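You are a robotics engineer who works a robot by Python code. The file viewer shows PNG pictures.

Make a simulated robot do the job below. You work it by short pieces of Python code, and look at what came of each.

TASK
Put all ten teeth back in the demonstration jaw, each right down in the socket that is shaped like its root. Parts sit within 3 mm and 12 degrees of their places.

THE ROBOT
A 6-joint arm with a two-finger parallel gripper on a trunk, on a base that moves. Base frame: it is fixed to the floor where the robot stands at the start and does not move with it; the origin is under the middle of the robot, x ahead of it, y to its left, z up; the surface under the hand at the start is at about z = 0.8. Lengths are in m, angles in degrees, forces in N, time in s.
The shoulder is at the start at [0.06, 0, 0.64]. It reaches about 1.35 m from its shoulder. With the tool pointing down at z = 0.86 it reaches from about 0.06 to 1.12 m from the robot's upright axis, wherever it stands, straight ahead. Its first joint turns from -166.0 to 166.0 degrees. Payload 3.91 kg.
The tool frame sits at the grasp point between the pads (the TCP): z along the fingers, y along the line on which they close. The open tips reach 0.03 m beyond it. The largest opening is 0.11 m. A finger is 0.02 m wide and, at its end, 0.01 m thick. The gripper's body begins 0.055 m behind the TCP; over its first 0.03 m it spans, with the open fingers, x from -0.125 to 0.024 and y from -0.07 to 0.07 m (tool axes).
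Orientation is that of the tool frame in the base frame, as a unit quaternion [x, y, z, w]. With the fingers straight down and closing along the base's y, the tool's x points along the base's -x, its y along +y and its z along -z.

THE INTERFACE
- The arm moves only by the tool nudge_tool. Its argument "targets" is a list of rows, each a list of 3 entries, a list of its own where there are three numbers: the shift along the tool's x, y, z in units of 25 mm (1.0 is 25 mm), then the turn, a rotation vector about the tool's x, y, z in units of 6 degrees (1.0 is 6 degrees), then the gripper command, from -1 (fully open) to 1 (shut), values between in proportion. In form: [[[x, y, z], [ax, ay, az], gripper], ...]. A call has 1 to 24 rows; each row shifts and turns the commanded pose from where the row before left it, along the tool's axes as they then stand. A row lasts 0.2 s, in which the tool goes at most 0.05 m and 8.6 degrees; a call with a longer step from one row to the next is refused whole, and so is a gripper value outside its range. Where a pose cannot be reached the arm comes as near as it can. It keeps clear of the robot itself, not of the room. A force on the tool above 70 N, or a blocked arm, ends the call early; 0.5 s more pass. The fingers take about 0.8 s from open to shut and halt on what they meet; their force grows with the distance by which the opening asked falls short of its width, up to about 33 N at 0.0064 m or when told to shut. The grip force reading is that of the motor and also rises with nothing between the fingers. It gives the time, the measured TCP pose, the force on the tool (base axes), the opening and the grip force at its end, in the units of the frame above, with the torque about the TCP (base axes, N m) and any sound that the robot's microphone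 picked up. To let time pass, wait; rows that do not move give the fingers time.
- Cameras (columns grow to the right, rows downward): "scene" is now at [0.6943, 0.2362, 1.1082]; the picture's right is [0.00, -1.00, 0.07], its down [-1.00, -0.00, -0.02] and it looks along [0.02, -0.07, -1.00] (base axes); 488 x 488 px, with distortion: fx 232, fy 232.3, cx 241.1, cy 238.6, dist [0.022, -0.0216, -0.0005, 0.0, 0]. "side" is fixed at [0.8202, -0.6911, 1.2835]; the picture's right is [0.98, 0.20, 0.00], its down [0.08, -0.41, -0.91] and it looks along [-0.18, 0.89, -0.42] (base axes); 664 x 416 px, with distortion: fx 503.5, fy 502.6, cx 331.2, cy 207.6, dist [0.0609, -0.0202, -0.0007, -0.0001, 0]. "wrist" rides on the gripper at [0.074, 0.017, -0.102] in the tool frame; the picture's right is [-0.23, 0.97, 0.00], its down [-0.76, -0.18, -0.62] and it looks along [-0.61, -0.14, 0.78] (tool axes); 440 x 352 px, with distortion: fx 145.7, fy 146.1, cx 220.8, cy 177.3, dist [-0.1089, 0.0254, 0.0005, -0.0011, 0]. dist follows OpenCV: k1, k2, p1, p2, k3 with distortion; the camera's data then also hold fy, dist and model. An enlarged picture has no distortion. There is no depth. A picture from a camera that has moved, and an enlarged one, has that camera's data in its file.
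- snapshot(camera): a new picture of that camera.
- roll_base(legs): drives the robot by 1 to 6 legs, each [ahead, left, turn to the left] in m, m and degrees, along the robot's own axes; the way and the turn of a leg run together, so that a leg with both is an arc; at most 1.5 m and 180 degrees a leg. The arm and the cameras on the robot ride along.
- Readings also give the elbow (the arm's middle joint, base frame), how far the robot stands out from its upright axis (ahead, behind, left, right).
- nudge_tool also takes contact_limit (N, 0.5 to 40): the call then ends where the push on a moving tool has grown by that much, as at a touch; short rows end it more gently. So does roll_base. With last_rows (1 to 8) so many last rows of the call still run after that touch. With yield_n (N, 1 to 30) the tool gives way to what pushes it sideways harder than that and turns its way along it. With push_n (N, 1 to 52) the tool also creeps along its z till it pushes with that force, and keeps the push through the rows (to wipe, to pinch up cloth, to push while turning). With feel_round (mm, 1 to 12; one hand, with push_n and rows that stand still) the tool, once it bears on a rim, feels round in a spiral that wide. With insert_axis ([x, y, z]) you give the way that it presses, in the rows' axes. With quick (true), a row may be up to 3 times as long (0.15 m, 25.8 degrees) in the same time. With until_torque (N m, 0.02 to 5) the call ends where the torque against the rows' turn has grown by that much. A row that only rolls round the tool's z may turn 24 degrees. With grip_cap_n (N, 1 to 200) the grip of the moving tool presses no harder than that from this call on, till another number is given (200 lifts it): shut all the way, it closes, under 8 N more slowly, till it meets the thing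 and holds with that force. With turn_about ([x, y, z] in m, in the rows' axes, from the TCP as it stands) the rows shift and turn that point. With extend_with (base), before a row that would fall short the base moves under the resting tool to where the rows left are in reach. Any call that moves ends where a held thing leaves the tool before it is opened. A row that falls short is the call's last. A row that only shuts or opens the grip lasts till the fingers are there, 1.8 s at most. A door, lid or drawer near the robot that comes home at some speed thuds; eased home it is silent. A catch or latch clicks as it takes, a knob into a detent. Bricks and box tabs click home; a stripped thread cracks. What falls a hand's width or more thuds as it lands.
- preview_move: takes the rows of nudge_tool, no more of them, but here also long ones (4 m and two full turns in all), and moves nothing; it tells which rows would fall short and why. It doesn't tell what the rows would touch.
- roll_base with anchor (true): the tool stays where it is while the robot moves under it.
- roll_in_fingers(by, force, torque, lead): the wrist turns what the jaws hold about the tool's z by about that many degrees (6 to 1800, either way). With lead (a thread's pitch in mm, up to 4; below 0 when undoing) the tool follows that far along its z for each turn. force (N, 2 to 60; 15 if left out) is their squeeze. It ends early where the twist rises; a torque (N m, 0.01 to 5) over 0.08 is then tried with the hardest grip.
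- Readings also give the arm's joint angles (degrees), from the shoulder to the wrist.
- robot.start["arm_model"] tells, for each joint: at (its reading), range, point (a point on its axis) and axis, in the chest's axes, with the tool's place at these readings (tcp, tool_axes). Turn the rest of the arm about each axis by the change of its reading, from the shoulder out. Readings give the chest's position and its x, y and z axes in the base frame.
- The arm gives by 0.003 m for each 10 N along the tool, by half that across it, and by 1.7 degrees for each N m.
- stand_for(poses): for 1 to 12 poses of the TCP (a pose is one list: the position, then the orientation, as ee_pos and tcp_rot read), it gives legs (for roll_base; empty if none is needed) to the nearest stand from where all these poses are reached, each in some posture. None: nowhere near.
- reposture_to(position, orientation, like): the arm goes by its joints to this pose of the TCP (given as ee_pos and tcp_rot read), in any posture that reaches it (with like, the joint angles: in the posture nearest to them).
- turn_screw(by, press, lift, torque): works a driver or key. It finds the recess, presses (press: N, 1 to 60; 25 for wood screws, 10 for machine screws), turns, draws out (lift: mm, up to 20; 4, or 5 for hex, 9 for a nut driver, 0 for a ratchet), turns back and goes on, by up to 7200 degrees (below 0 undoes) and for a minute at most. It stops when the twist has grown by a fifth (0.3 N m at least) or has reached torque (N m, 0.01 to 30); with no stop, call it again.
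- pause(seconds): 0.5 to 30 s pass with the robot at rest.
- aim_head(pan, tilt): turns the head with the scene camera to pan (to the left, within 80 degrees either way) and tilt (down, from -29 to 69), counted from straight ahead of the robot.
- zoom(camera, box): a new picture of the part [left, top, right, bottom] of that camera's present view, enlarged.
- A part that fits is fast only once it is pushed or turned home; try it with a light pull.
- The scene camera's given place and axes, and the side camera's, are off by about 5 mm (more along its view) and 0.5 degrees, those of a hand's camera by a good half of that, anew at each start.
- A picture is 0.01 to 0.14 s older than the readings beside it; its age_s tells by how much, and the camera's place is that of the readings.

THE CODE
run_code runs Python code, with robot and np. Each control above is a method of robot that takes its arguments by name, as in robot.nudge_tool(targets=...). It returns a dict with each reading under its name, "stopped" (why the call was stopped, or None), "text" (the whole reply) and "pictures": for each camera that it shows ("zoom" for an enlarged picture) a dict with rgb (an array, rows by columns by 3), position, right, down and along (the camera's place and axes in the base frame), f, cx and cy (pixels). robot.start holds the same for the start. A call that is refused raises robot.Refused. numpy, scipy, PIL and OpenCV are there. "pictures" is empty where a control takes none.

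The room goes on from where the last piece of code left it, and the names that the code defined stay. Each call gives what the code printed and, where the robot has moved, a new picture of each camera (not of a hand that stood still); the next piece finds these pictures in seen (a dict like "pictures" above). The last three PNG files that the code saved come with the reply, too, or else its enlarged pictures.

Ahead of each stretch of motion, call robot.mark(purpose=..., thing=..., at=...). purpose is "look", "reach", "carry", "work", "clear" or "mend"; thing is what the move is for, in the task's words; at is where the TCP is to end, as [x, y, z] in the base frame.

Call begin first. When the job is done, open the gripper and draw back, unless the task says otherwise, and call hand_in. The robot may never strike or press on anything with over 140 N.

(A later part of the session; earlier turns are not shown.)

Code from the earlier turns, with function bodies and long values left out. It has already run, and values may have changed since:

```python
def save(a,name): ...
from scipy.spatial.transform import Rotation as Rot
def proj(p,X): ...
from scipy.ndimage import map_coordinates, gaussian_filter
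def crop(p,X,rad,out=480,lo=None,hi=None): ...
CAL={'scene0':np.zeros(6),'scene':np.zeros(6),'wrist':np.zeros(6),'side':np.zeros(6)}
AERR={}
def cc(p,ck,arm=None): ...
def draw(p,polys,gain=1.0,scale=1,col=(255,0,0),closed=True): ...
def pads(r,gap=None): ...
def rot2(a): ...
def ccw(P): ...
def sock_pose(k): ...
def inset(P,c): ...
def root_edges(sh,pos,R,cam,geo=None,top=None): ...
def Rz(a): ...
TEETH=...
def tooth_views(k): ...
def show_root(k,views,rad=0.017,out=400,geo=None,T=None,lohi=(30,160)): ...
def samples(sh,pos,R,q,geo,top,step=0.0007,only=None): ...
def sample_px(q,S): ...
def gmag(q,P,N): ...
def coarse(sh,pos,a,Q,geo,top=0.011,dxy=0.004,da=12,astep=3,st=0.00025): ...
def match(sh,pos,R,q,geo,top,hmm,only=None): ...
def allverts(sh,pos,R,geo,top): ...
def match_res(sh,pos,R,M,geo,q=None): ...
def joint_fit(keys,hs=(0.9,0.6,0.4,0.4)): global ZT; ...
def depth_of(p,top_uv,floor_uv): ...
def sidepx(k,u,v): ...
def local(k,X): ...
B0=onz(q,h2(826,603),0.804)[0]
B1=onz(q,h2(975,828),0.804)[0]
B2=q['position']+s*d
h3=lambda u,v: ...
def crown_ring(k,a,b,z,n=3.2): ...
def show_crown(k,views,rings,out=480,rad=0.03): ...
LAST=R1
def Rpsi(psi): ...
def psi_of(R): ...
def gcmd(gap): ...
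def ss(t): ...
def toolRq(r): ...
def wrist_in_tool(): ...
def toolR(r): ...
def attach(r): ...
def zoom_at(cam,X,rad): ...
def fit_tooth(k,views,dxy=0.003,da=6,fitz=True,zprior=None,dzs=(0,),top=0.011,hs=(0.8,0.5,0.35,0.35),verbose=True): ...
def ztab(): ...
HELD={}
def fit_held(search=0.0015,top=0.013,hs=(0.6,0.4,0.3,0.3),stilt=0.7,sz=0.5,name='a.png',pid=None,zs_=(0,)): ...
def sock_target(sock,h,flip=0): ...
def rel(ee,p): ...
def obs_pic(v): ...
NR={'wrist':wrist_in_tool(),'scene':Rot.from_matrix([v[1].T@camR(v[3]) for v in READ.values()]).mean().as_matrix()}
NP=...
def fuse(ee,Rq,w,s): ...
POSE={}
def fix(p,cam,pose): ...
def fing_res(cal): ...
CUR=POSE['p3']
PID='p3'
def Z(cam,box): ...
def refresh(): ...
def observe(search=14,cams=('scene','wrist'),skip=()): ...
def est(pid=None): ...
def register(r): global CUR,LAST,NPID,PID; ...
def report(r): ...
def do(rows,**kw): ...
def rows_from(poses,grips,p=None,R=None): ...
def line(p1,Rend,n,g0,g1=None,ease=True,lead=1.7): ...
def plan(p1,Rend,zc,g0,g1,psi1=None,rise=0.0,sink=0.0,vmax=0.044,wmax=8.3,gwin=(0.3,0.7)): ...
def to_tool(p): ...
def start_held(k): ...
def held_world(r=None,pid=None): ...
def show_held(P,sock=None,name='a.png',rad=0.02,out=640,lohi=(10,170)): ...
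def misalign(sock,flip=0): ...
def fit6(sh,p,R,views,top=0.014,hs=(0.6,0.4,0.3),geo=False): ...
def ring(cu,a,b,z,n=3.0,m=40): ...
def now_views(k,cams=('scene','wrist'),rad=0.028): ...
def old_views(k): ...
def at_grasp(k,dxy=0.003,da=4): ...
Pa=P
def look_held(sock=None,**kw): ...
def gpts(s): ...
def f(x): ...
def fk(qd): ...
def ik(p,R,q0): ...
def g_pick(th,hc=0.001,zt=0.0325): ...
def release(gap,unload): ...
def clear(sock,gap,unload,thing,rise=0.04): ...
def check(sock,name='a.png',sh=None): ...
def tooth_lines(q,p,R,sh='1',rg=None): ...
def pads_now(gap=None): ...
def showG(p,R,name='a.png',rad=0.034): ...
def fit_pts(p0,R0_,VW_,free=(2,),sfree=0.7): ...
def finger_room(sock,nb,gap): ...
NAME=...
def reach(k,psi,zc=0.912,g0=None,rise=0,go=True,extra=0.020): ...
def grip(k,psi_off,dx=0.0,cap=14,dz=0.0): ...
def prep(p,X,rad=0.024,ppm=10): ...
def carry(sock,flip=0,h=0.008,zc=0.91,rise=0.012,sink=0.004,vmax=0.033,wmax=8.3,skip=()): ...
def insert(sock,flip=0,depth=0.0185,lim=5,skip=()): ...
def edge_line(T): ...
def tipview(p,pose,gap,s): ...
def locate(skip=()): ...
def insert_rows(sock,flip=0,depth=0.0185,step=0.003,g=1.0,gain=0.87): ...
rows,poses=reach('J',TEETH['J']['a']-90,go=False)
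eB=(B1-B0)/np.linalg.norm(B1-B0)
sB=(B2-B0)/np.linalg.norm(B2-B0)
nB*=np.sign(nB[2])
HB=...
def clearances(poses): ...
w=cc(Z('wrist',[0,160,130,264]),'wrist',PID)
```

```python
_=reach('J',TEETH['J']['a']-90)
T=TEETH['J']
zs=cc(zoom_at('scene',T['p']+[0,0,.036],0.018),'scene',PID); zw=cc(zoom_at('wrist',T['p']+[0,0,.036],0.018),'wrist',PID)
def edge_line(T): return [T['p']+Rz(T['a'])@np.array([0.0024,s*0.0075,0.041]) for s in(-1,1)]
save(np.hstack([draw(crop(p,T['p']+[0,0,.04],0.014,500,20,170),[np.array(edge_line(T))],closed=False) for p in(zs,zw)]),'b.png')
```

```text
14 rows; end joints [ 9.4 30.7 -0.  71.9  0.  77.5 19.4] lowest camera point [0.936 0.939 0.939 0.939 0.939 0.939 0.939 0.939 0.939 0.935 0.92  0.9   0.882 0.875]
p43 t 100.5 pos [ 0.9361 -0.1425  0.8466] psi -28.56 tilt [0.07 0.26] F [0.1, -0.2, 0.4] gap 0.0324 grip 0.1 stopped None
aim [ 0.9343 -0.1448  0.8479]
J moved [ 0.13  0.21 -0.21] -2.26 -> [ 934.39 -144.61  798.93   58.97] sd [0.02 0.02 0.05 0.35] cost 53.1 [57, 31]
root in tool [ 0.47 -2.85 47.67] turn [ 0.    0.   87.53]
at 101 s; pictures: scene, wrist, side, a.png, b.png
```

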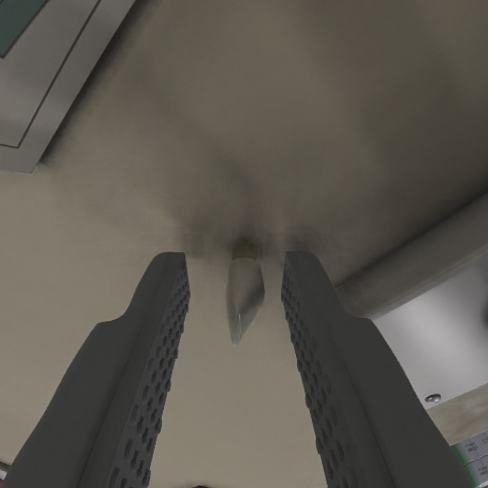

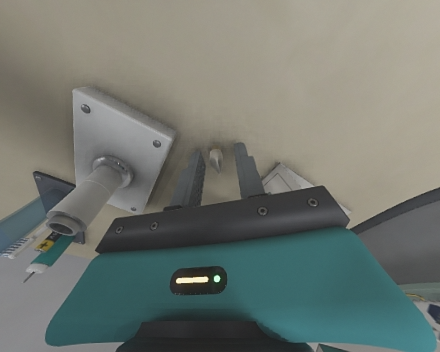

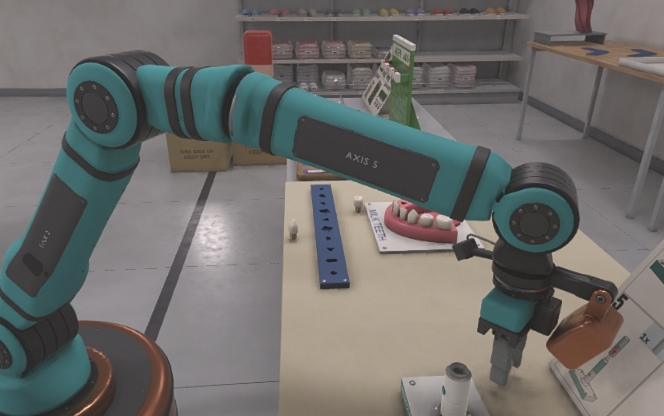

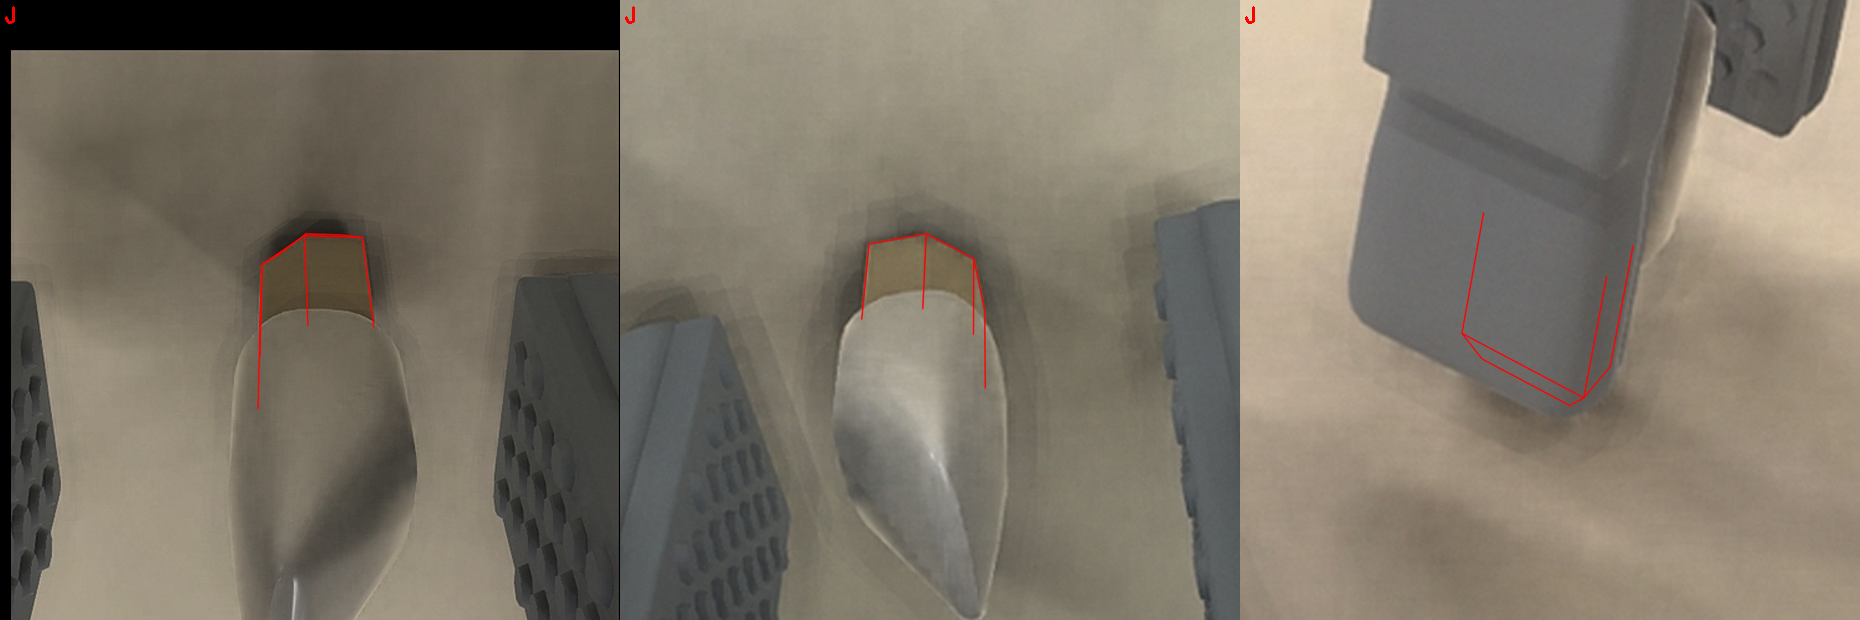

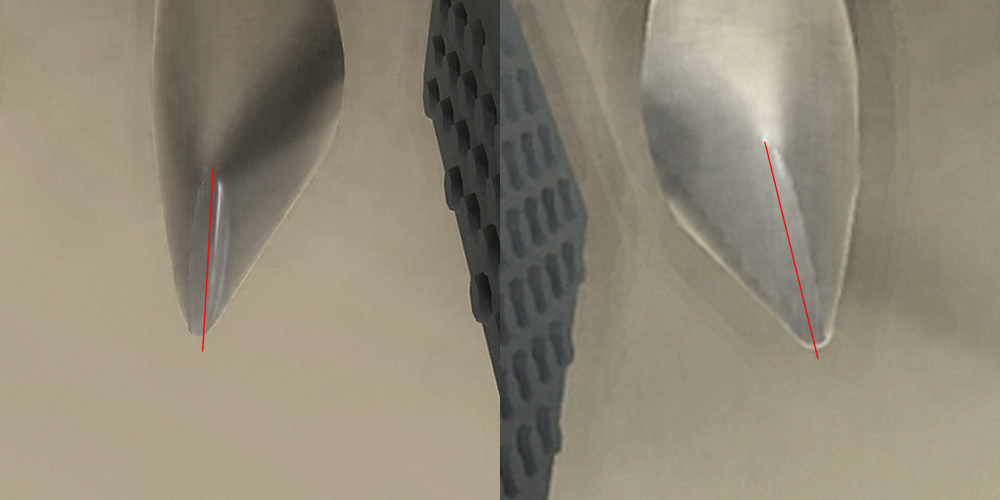

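```python
r=grip('J',90,dx=0.001,dz=-0.001)
P=fit_held(stilt=0.3,search=0.0015,top=0.010,zs_=(-.001,-.0005,0,.0005,.001)); show_held(P)
tp,Rw=sock_target('L2',0.010)
rows,poses=plan(tp,Rw,0.93,1,1,rise=0.04,sink=0.02,vmax=0.033); clearances(poses[:10]); print(len(rows))
```

```text
p44 t 102.4 pos [ 0.9349 -0.1463  0.8482] psi -31.1 tilt [-0.18  0.51] F [0.6, 0.3, 1.6] gap 0.0114 grip 13.0 stopped None
    {'mean force': [-0.25, 0.19, 0.32]}
in hand [ 1.16  0.27 49.28 -0.04  0.05  1.97] first [ 1.    0.   48.67] sd [0.05 0.05 0.09 0.29 0.3  0.61] cost 5.9 [35, 17]
[ 0.935 -0.146  0.86 ] -31 board 0.029 3 stand 0.032
[ 0.935 -0.146  0.886] -31 board 0.042 3 stand 0.049
[ 0.933 -0.14   0.914] -30 board 0.056 3 stand 0.071
[ 0.925 -0.119  0.93 ] -25 board 0.063 3 stand 0.086
[ 0.913 -0.089  0.93 ] -19 board 0.064 3 stand 0.11
[ 0.901 -0.059  0.93 ] -12 board 0.065 3 stand 0.129
[ 0.89  -0.029  0.93 ] -5 board 0.068 3 stand 0.15
[0.878 0.001 0.93 ] 1 board 0.071 3 stand 0.174
[0.867 0.031 0.93 ] 8 board 0.076 3 stand 0.199
[0.855 0.061 0.93 ] 15 board 0.082 3 stand 0.226
21
at 102 s; pictures: scene, wrist, side, a.png
```

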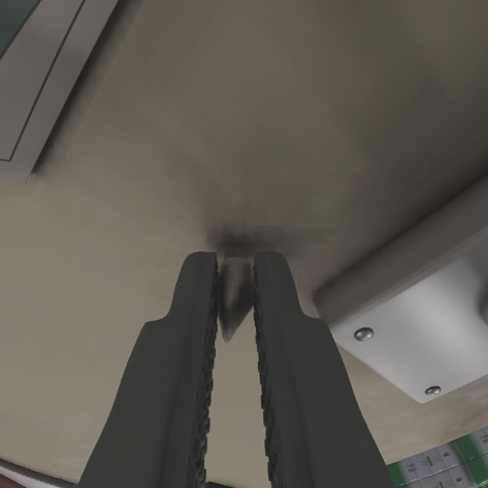

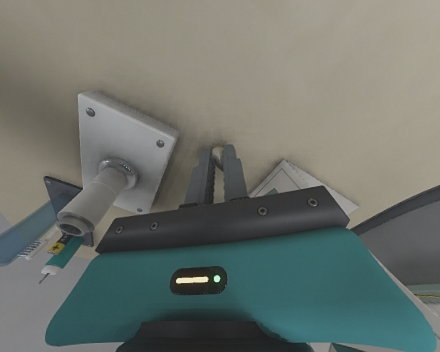

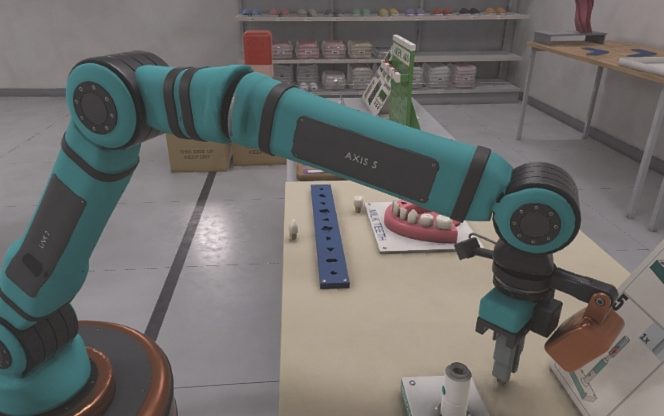

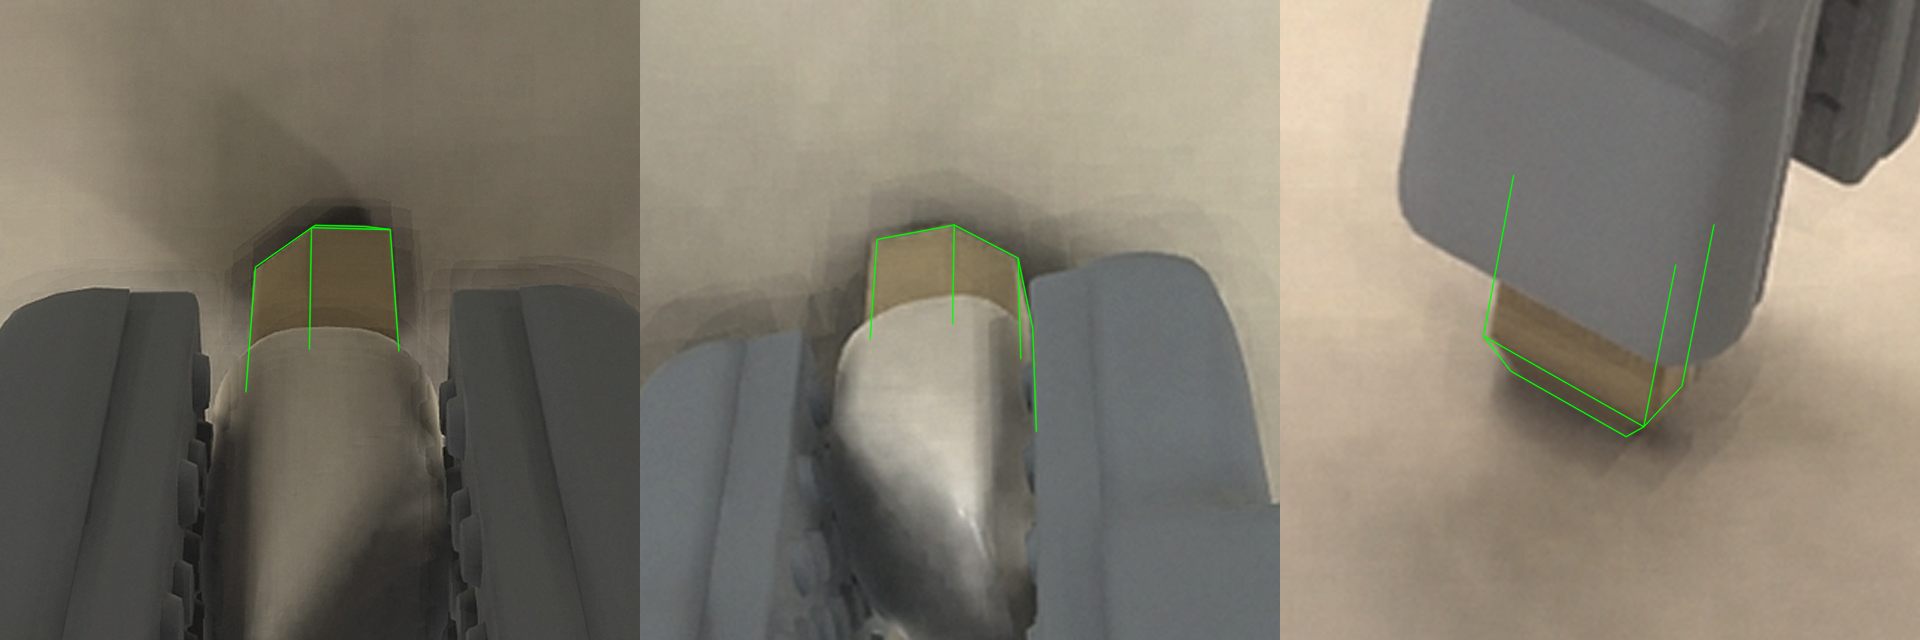

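```python
HELD['R']=Rz(-0.8)@HELD['R']
r=carry('L2',h=0.012,zc=0.93,rise=0.035,sink=0.024)
```

```text
21 rows; aim [0.7585 0.3134 0.8944] 69.25 [-0.21  0.07]
p45 t 107.9 pos [0.7576 0.3139 0.8915] psi 69.3 tilt [-0.1  -0.33] F [0.6, 0.6, -0.1] gap 0.0114 grip 12.7 stopped None
scene [('L3', [-0.5, -5.8]), ('b3', [-7.3, -3.5]), ('b4', [-5.1, -2.1])]
wrist [('b0', [-2.0, 4.6]), ('b1', [-2.1, 6.0])]
pose fix [-0.26 -0.93 -0.22 -0.01  0.05  0.03] rms 0.68 [0.7573 0.313  0.8913]
root - socket: world [-1.14 -0.76  8.91] tool [ 1.17  0.8  -8.9 ] turn [-0.41 -0.06  0.09]
at 108 s; pictures: scene, wrist, side, a.png
```

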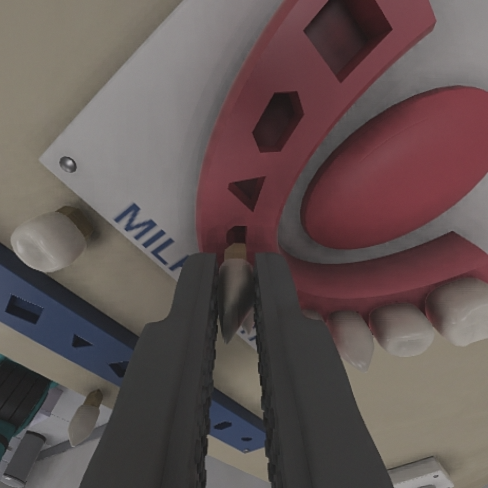

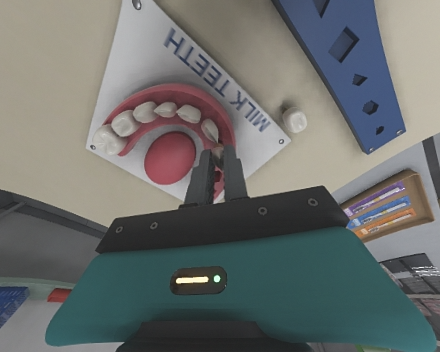

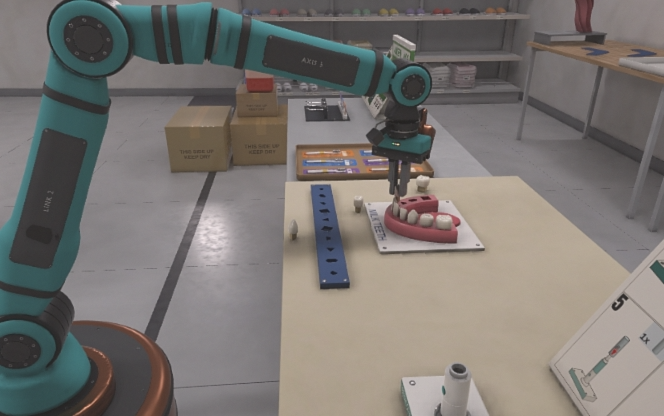

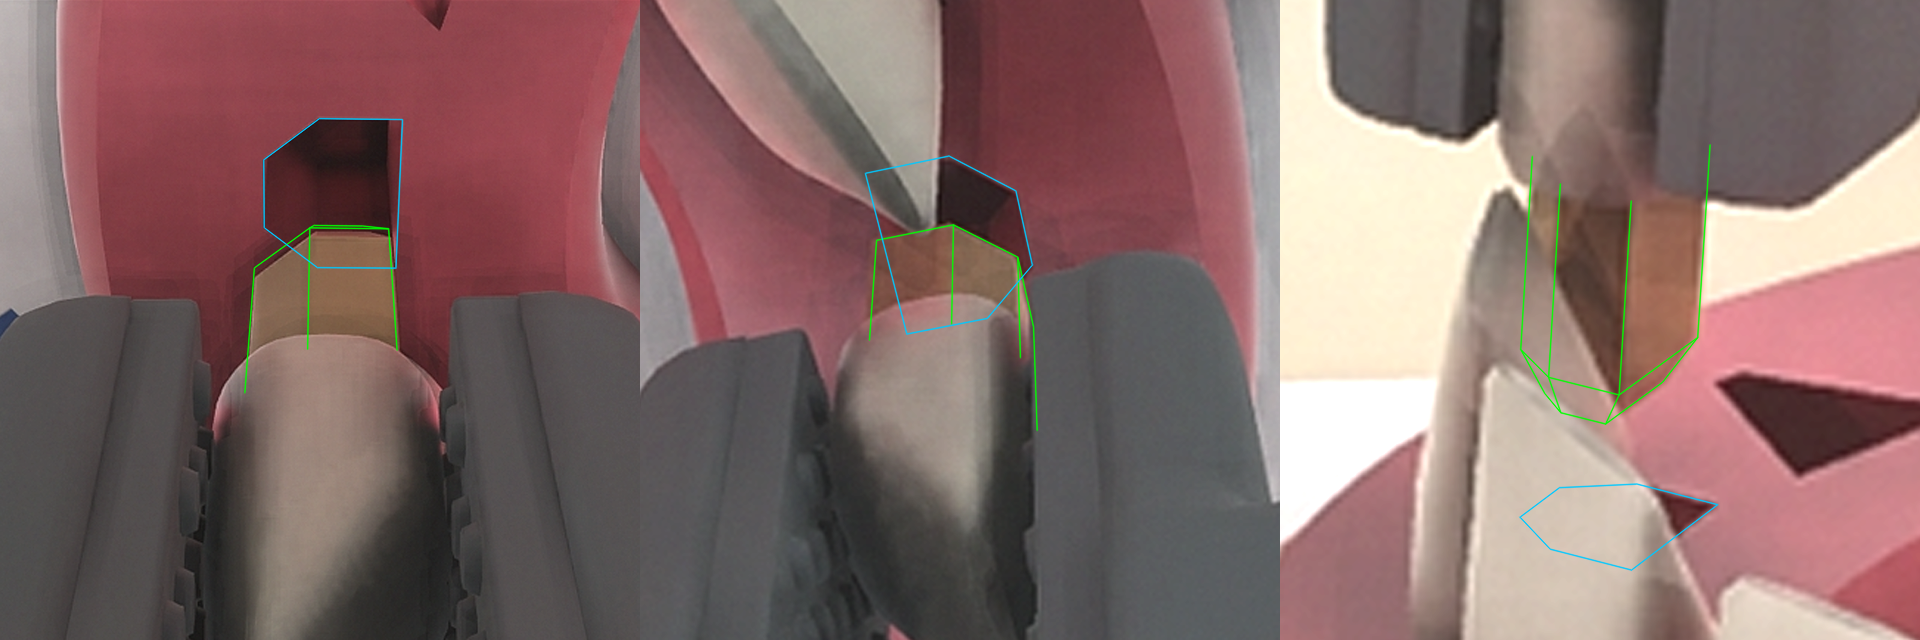

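```python
HELD['p'][0]+=0.0002
r=insert('L2')
```

```text
p46 t 110.6 pos [0.7585 0.3135 0.8667] psi 69.22 tilt [-0.37  0.06] F [-1.7, 1.8, 0.0] gap 0.0114 grip 12.6 stopped stopped in row 11: the force on the tool changed by as much as was asked; the commanded pose now lies on the row's line, as far along as the tool got
    {'stopped in row 11': "the force on the tool changed by as much as was asked; the commanded pose now lies on the row's line, as far along as the tool got"}
scene [('L4', [-3.2, -0.3]), ('L3', [-3.5, 0.4]), ('b4', [-5.8, 3.8])]
wrist [('b0', [1.5, 0.7]), ('b1', [1.9, 1.5]), ('b3', [3.0, 1.7])]
pose fix [ 0.56 -0.22 -0.14 -0.03  0.07  0.07] rms 0.86 [0.7591 0.3133 0.8665]
root - socket: world [  0.28  -0.31 -15.85] tool [ 0.16 -0.49 15.85] turn [-0.03  0.23  0.04]
at 111 s; pictures: scene, wrist, side, a.png
```

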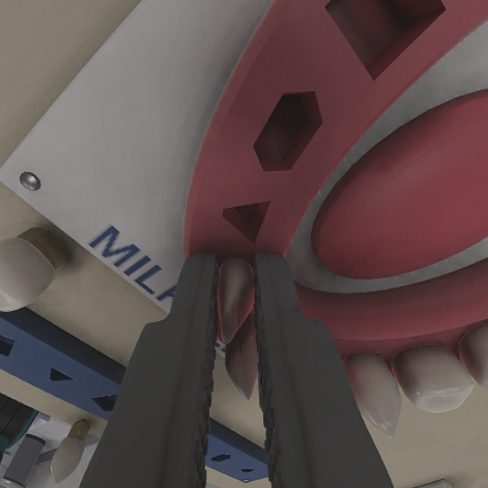

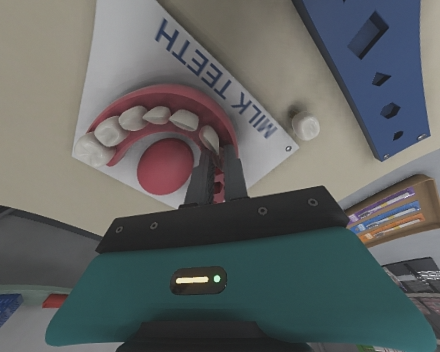

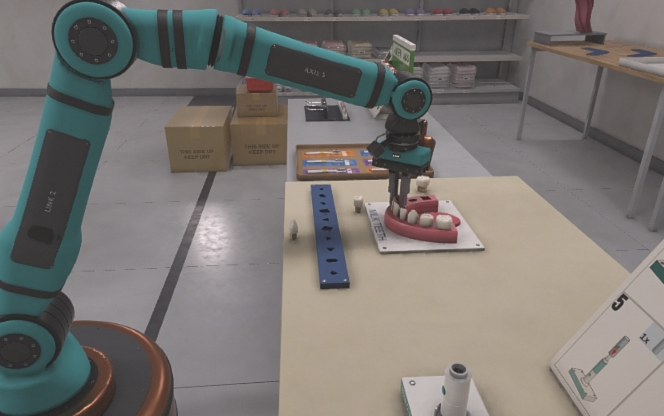

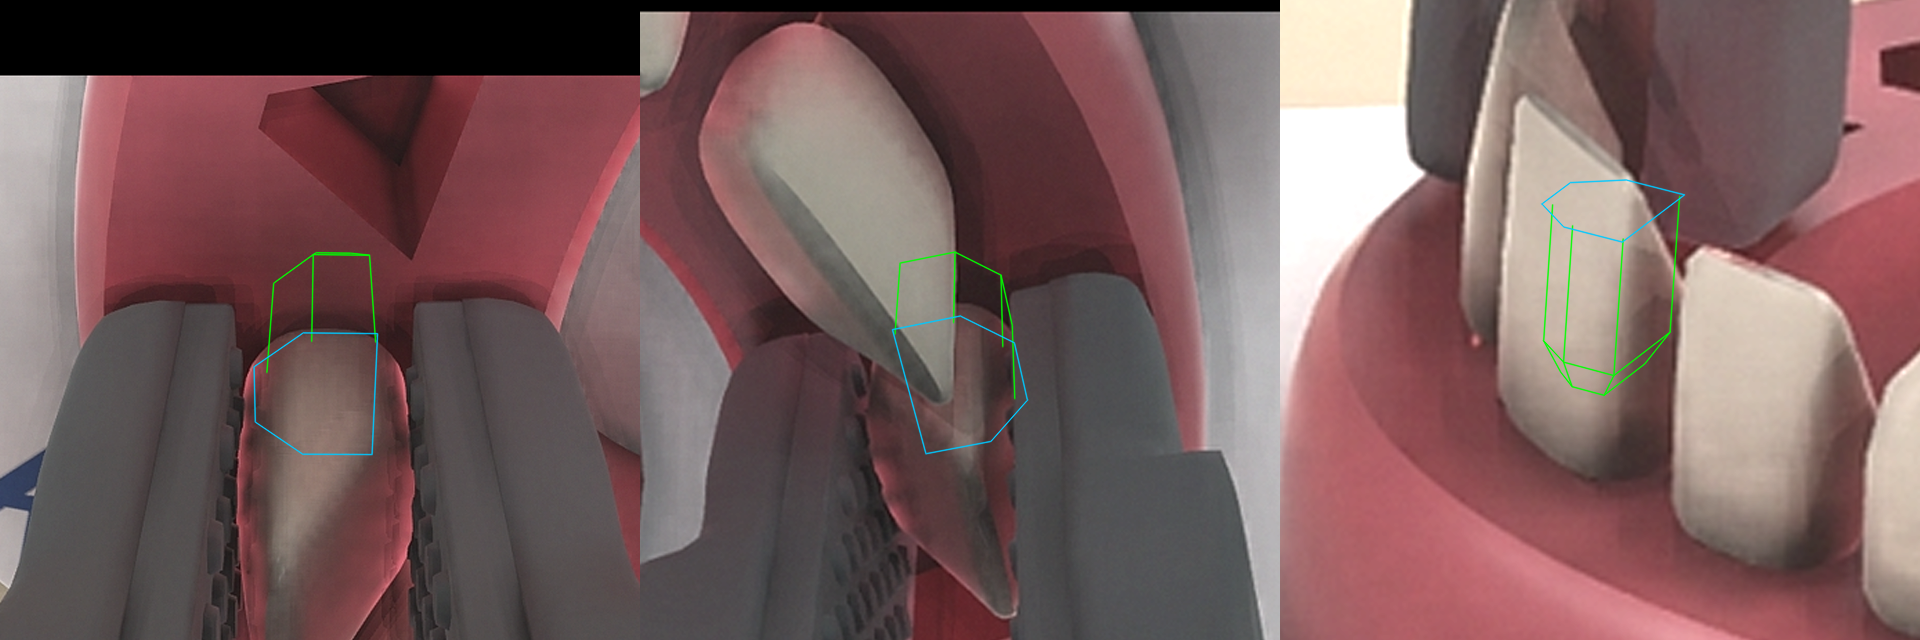

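```python
r=clear('L2',0.021,0.0002,NAME['2'])
check('L2','b.png')
if r['stopped'] is None: _=reach('E',TEETH['E']['a']-90)
```

```text
p47 t 112.3 pos [0.7592 0.3125 0.9068] psi 69.29 tilt [-0.43  0.03] F [-0.7, -0.9, -0.1] gap 0.0205 grip 0.1 stopped None
scene [('L4', [-0.6, 0.8]), ('L3', [-0.3, 1.0]), ('b3', [-2.5, 1.5]), ('b4', [0.9, 3.2]), ('b8', [1.0, 2.7])]
wrist [('L4', [0.5, -0.4]), ('L3', [0.1, 0.9]), ('b0', [-0.6, -1.2]), ('b1', [-0.8, -0.7]), ('b3', [-0.7, -0.1])]
drop wrist L3 3.9
pose fix [ 0.29  0.1  -0.03  0.01  0.11 -0.02] rms 0.7 [0.7595 0.3126 0.9068]
20 rows; end joints [-19.8  -3.1  -0.  117.2   0.   65.9  70.5] lowest camera point [0.935 0.938 0.939 0.939 0.939 0.939 0.939 0.939 0.939 0.939 0.939 0.939 0.939 0.939 0.939 0.935 0.919 0.899 0.882 0.875]
p48 t 116.8 pos [0.5602 0.181  0.8466] psi -50.79 tilt [0.14 0.12] F [-0.8, 0.0, 0.7] gap 0.0377 grip 0.1 stopped None
aim [0.5608 0.1807 0.8478]
E moved [-0.13  0.14 -0.98] 0.92 -> [561.27 181.38 798.    40.25] sd [0.02 0.03 0.05 0.18] cost 55.7 [37, 39]
root in tool [-0.37  0.94 48.62] turn [ 0.    0.   91.04]
at 117 s; pictures: scene, wrist, side, b.png, a.png
```

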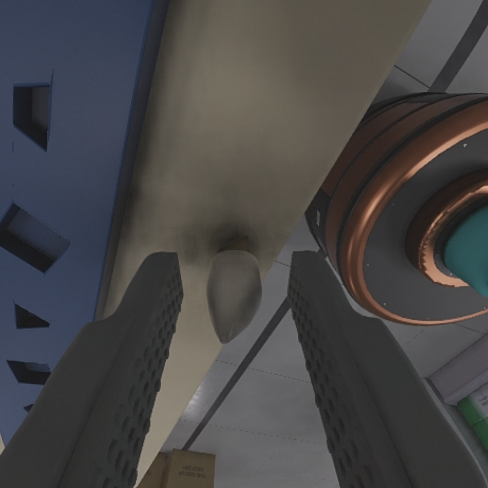

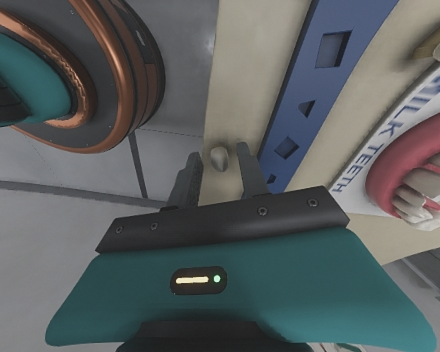

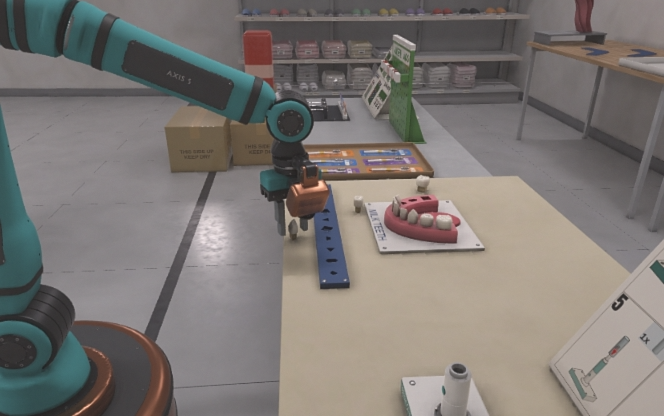

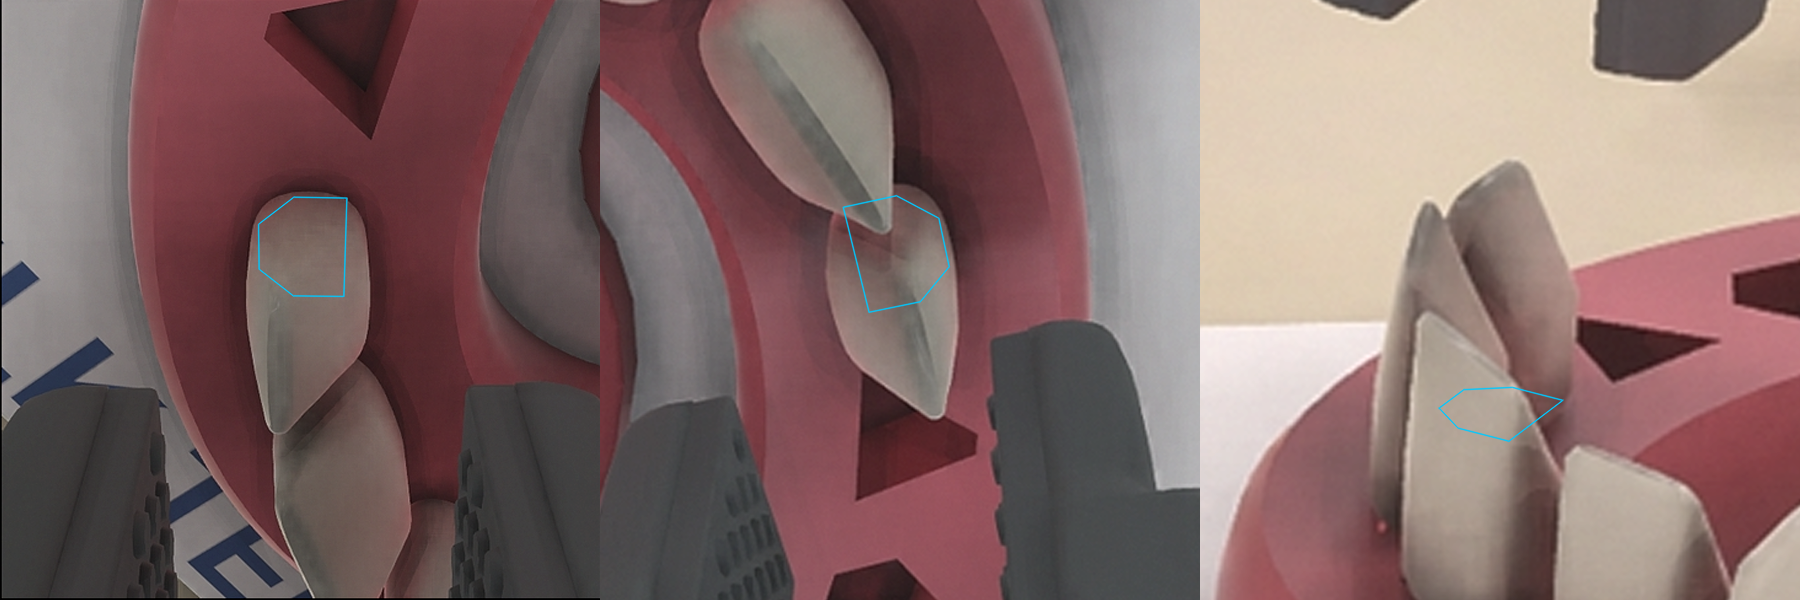

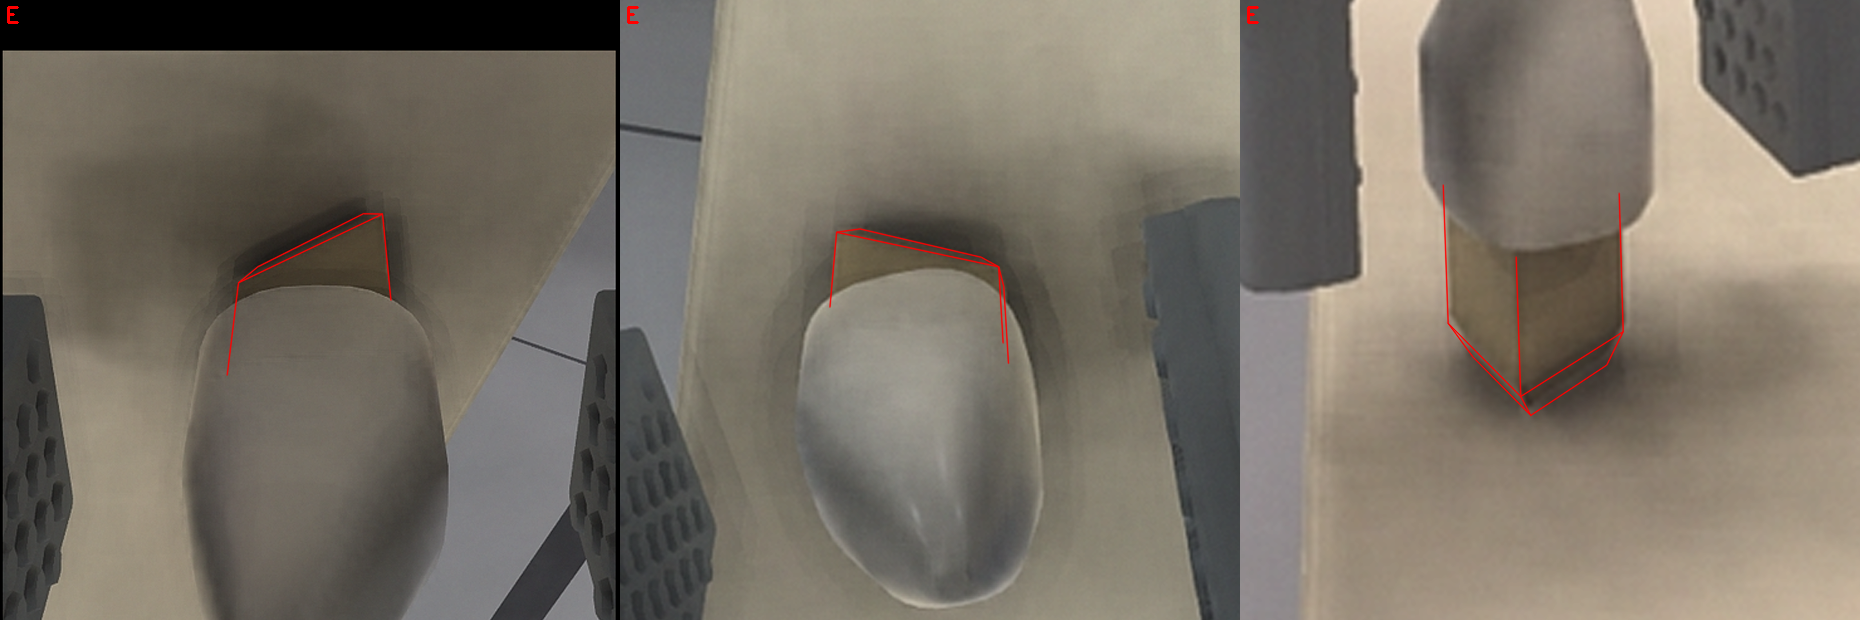

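```python
r=grip('E',90)
P=fit_held(stilt=0.3,search=0.0012,top=0.010,zs_=(-.0005,0,.0005)); show_held(P,name='b.png')
if r['grasp_force']>8 and 0.0150<r['finger_gap']<0.0175:
    r=carry('L3',h=0.012,zc=0.93,rise=0.015,sink=0.024)
```

```text
p49 t 118.9 pos [0.5605 0.1812 0.8464] psi -49.83 tilt [0.22 0.22] F [0.0, -0.5, 0.7] gap 0.0164 grip 11.8 stopped None
    {'mean force': [0.17, 0.11, 0.28]}
in hand [-0.11  0.37 48.58 -0.04 -0.06 -1.11] first [-0.37  0.8  48.62] sd [0.06 0.05 0.11 0.29 0.31 0.4 ] cost 8.4 [25, 28]
18 rows; aim [0.769  0.3318 0.8937] 51.23 [-0.16  0.04]
p50 t 123.1 pos [0.7672 0.3339 0.893 ] psi 51.39 tilt [ 0.   -0.03] F [-0.9, 0.8, -0.2] gap 0.0164 grip 12.4 stopped None
scene [('L5', [-0.8, -5.5]), ('L4', [-1.1, -3.7]), ('b2', [-5.8, -1.1]), ('b6', [-1.3, 1.1])]
wrist [('b0', [-2.0, 4.1])]
pose fix [-0.13 -0.55  0.    0.02  0.03  0.02] rms 0.54 [0.7671 0.3333 0.893 ]
root - socket: world [-1.76  1.47 11.29] tool [ -0.04   2.3  -11.29] turn [-0.05 -0.13  0.17]
at 123 s; pictures: scene, wrist, side, b.png, a.png
```

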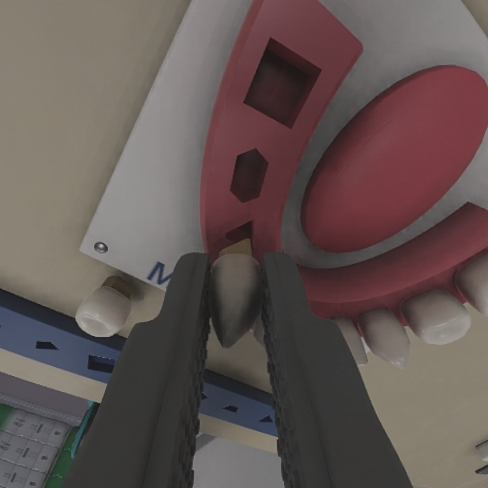

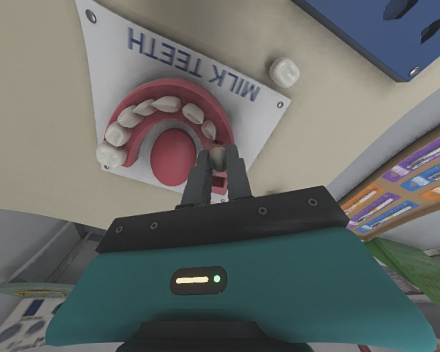

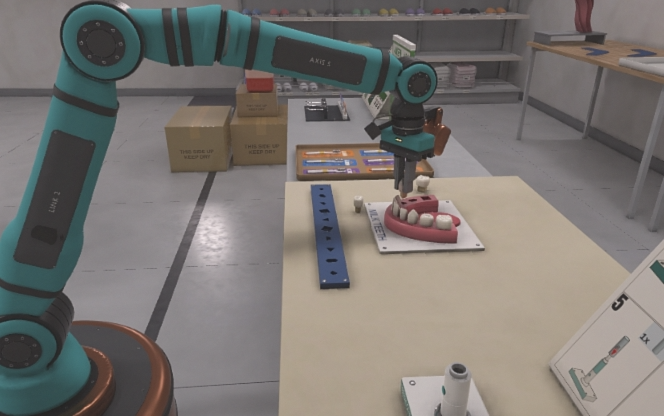

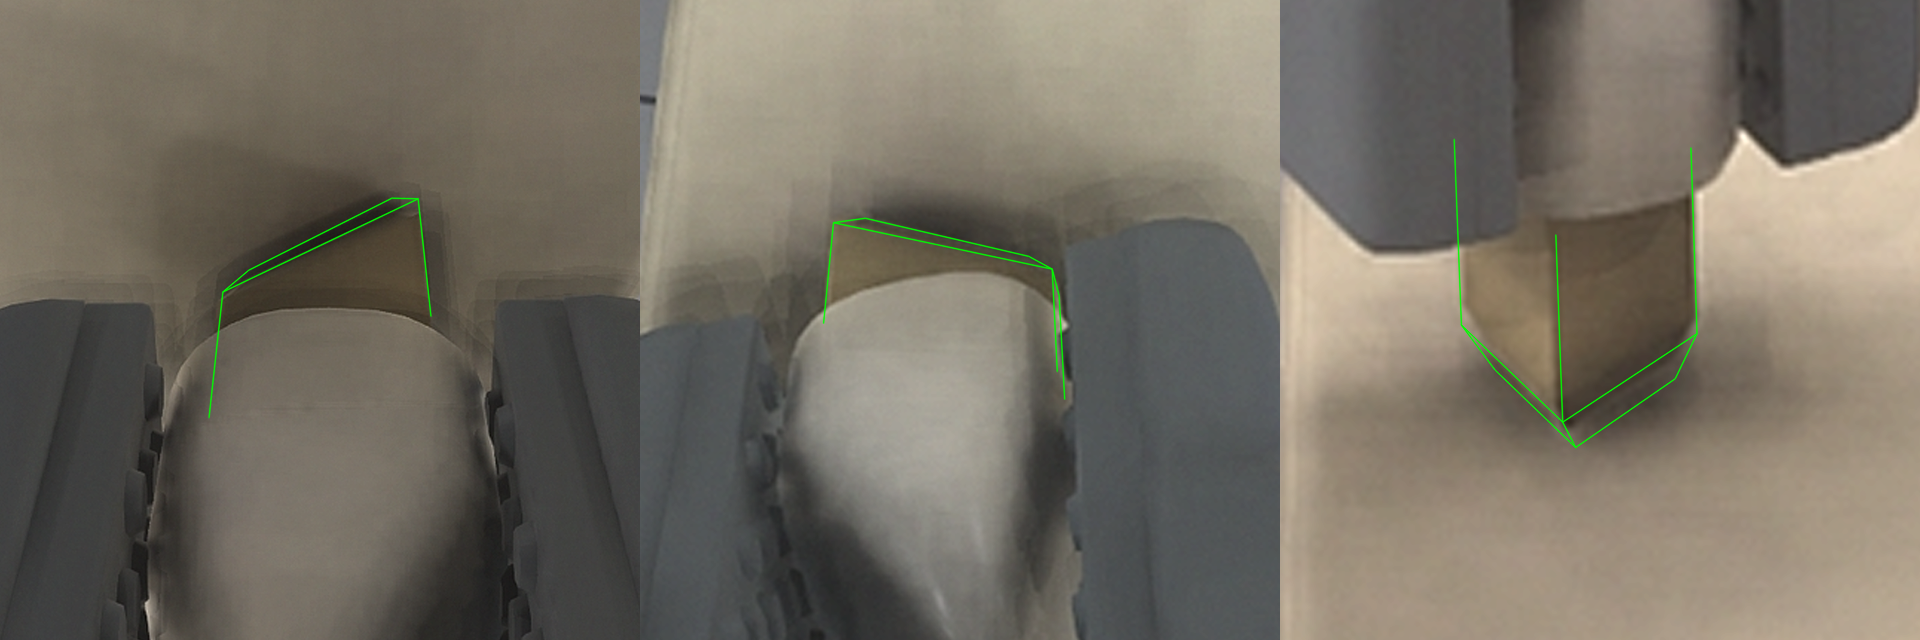

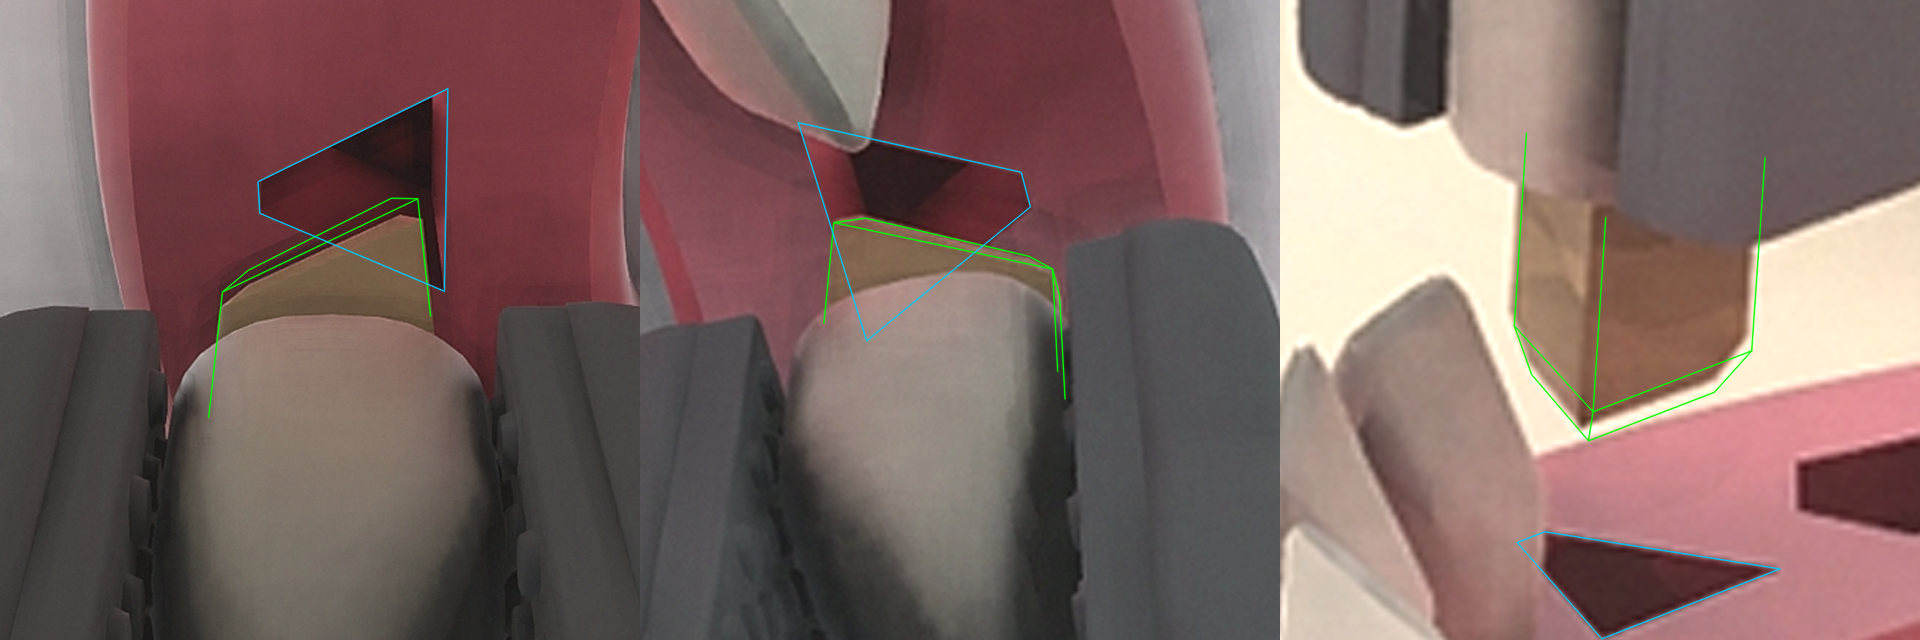

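```python
CAL_S0=CAL['scene'].copy(); PIV=np.array([-0.086,0,-0.13])
def head_cal(dl):
    R=NR['scene']@Rot.from_rotvec(CAL_S0[3:]).as_matrix(); p=NP['scene']+NR['scene']@CAL_S0[:3]
    D=Rot.from_rotvec([0,np.radians(dl),0]).as_matrix(); R=D@R; p=PIV+D@(p-PIV)
    return np.r_[NR['scene'].T@(p-NP['scene']),Rot.from_matrix(NR['scene'].T@R).as_rotvec()]
def tip_offset(p,pose,gap):
    """where the fingertips' near edge is seen, in mm along the tool's x"""
    t,R=pose; q=cc(p,'scene'); xs=np.arange(-0.0125,-0.0075,0.00002); res=[]
    L=gaussian_filter(np.log(p['rgb'].astype(float)+8),(0.7,0.7,0))
    for s in(1,-1):
        prof=0
        for y in np.linspace(gap/2+0.0018,gap/2+0.0036,8):
            uv=proj(q,t+np.c_[xs,np.full(len(xs),s*y),np.full(len(xs),.03)]@R.T)
            prof=prof+map_coordinates(L[...,0],[uv[:,1],uv[:,0]],order=1)
        d=-np.gradient(gaussian_filter(prof,3)); res.append(xs[d.argmax()])
    return np.array(res)*1e3
CAL['scene']=CAL_S0.copy(); ref=tip_offset(Pa[0],POSE['p6'],0.0162); print('ref',ref)
def retrim():
    z=Z('scene',[165,200,305,340]); dl=0
    CAL['scene']=head_cal(0); e0=tip_offset(z,CUR,LAST['finger_gap']).mean()-ref.mean()
    CAL['scene']=head_cal(0.1); e1=tip_offset(z,CUR,LAST['finger_gap']).mean()-ref.mean()
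    dl=-e0/(e1-e0)*0.1; CAL['scene']=head_cal(dl); print('head trim',round(dl,3),'deg; offset was',round(e0,2),'mm')
retrim(); AERR.pop(PID); locate(['L3'])
HELD['R']=HELD['R0'].copy()
P=fit_held(stilt=0.3,search=0.0012,top=0.010,zs_=(-.001,-.0005,0,.0005)); show_held(P,'L3'); misalign('L3')
```

```text
ref [-9.98 -9.96]
head trim -0.058 deg; offset was 0.21 mm
scene [('L5', [-0.8, -7.2]), ('L4', [-1.1, -5.0]), ('b2', [-5.3, -3.3]), ('b6', [-1.2, -1.6])]
wrist [('b0', [-2.0, 4.1])]
pose fix [-0.26 -0.61  0.1  -0.05  0.02 -0.02] rms 0.52 [0.767  0.3333 0.8931]
in hand [-0.01  0.34 48.56 -0.08 -0.11  0.37] first [-0.37  0.8  48.62] sd [0.04 0.05 0.08 0.3  0.32 0.33] cost 12.2 [35, 40]
root - socket: world [-1.92  1.25 11.4 ] tool [  0.24   2.28 -11.4 ] turn [-0.05 -0.13 -1.35]
at 123 s; pictures: a.png
```

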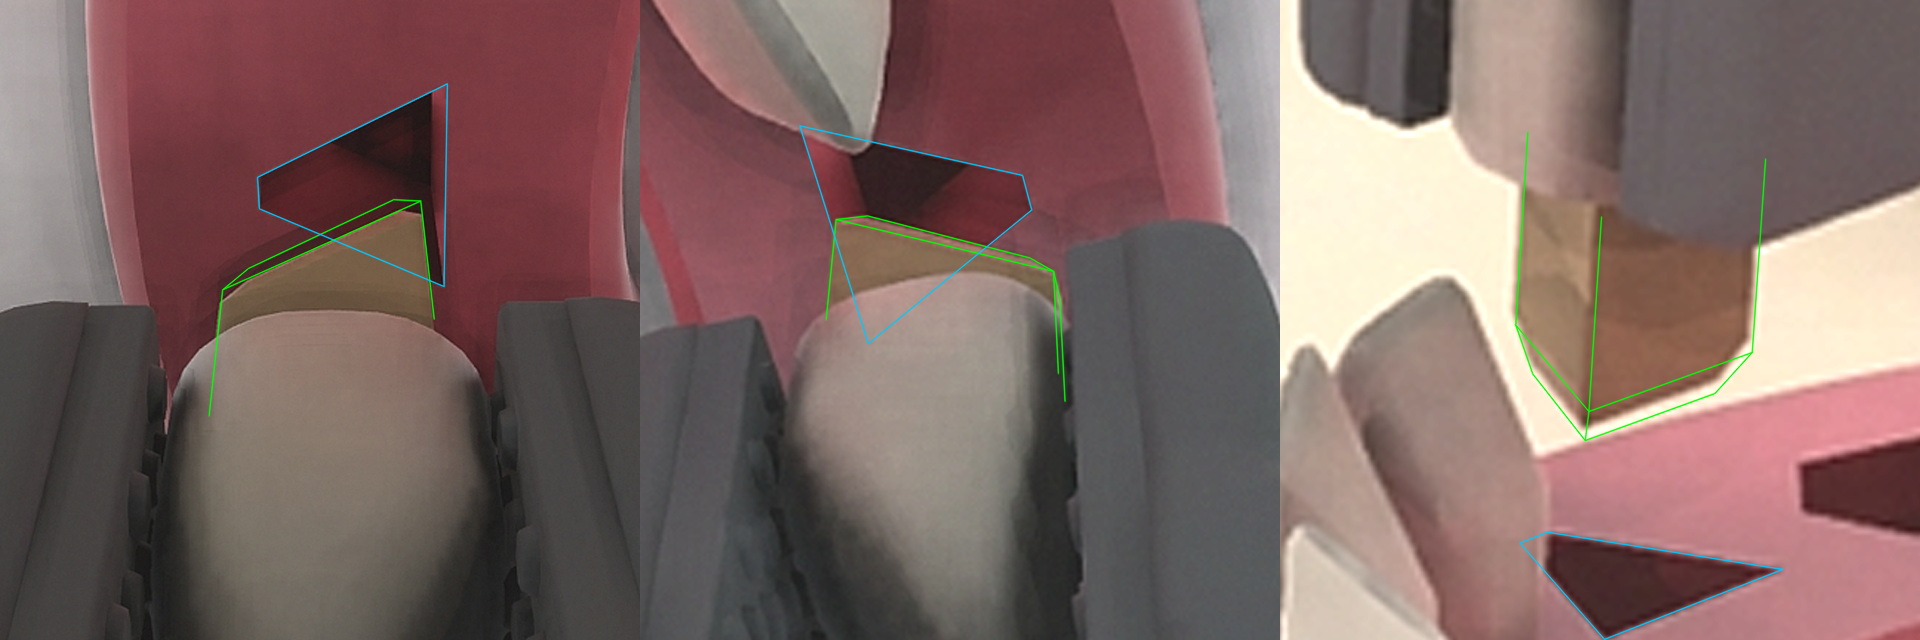

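```python
HELD['p']=HELD['p']+np.array([0.00039,0,-0.00079]); misalign('L3')
r=insert('L3',depth=0.018)
```

```text
root - socket: world [-2.17  0.95 12.19] tool [  0.63   2.28 -12.19] turn [-0.05 -0.13 -1.35]
p51 t 126.4 pos [0.7704 0.3337 0.8647] psi 52.98 tilt [-0.16 -0.12] F [-0.8, -0.6, -0.2] gap 0.0164 grip 12.3 stopped stopped in row 13: the force on the tool changed by as much as was asked; the commanded pose now lies on the row's line, as far along as the tool got
    {'mean force': [-0.76, -1.52, 4.28], 'stopped in row 13': "the force on the tool changed by as much as was asked; the commanded pose now lies on the row's line, as far along as the tool got"}
scene [('L4', [-3.4, -8.0])]
wrist []
pose fix [-0.2  -1.08  0.67 -0.01  0.    0.  ] rms 1.15 [0.7702 0.3326 0.8653]
root - socket: world [  0.96   0.23 -15.54] tool [-0.81 -0.64 15.54] turn [-0.1   0.02  0.27]
at 126 s; pictures: scene, wrist, side, a.png
```

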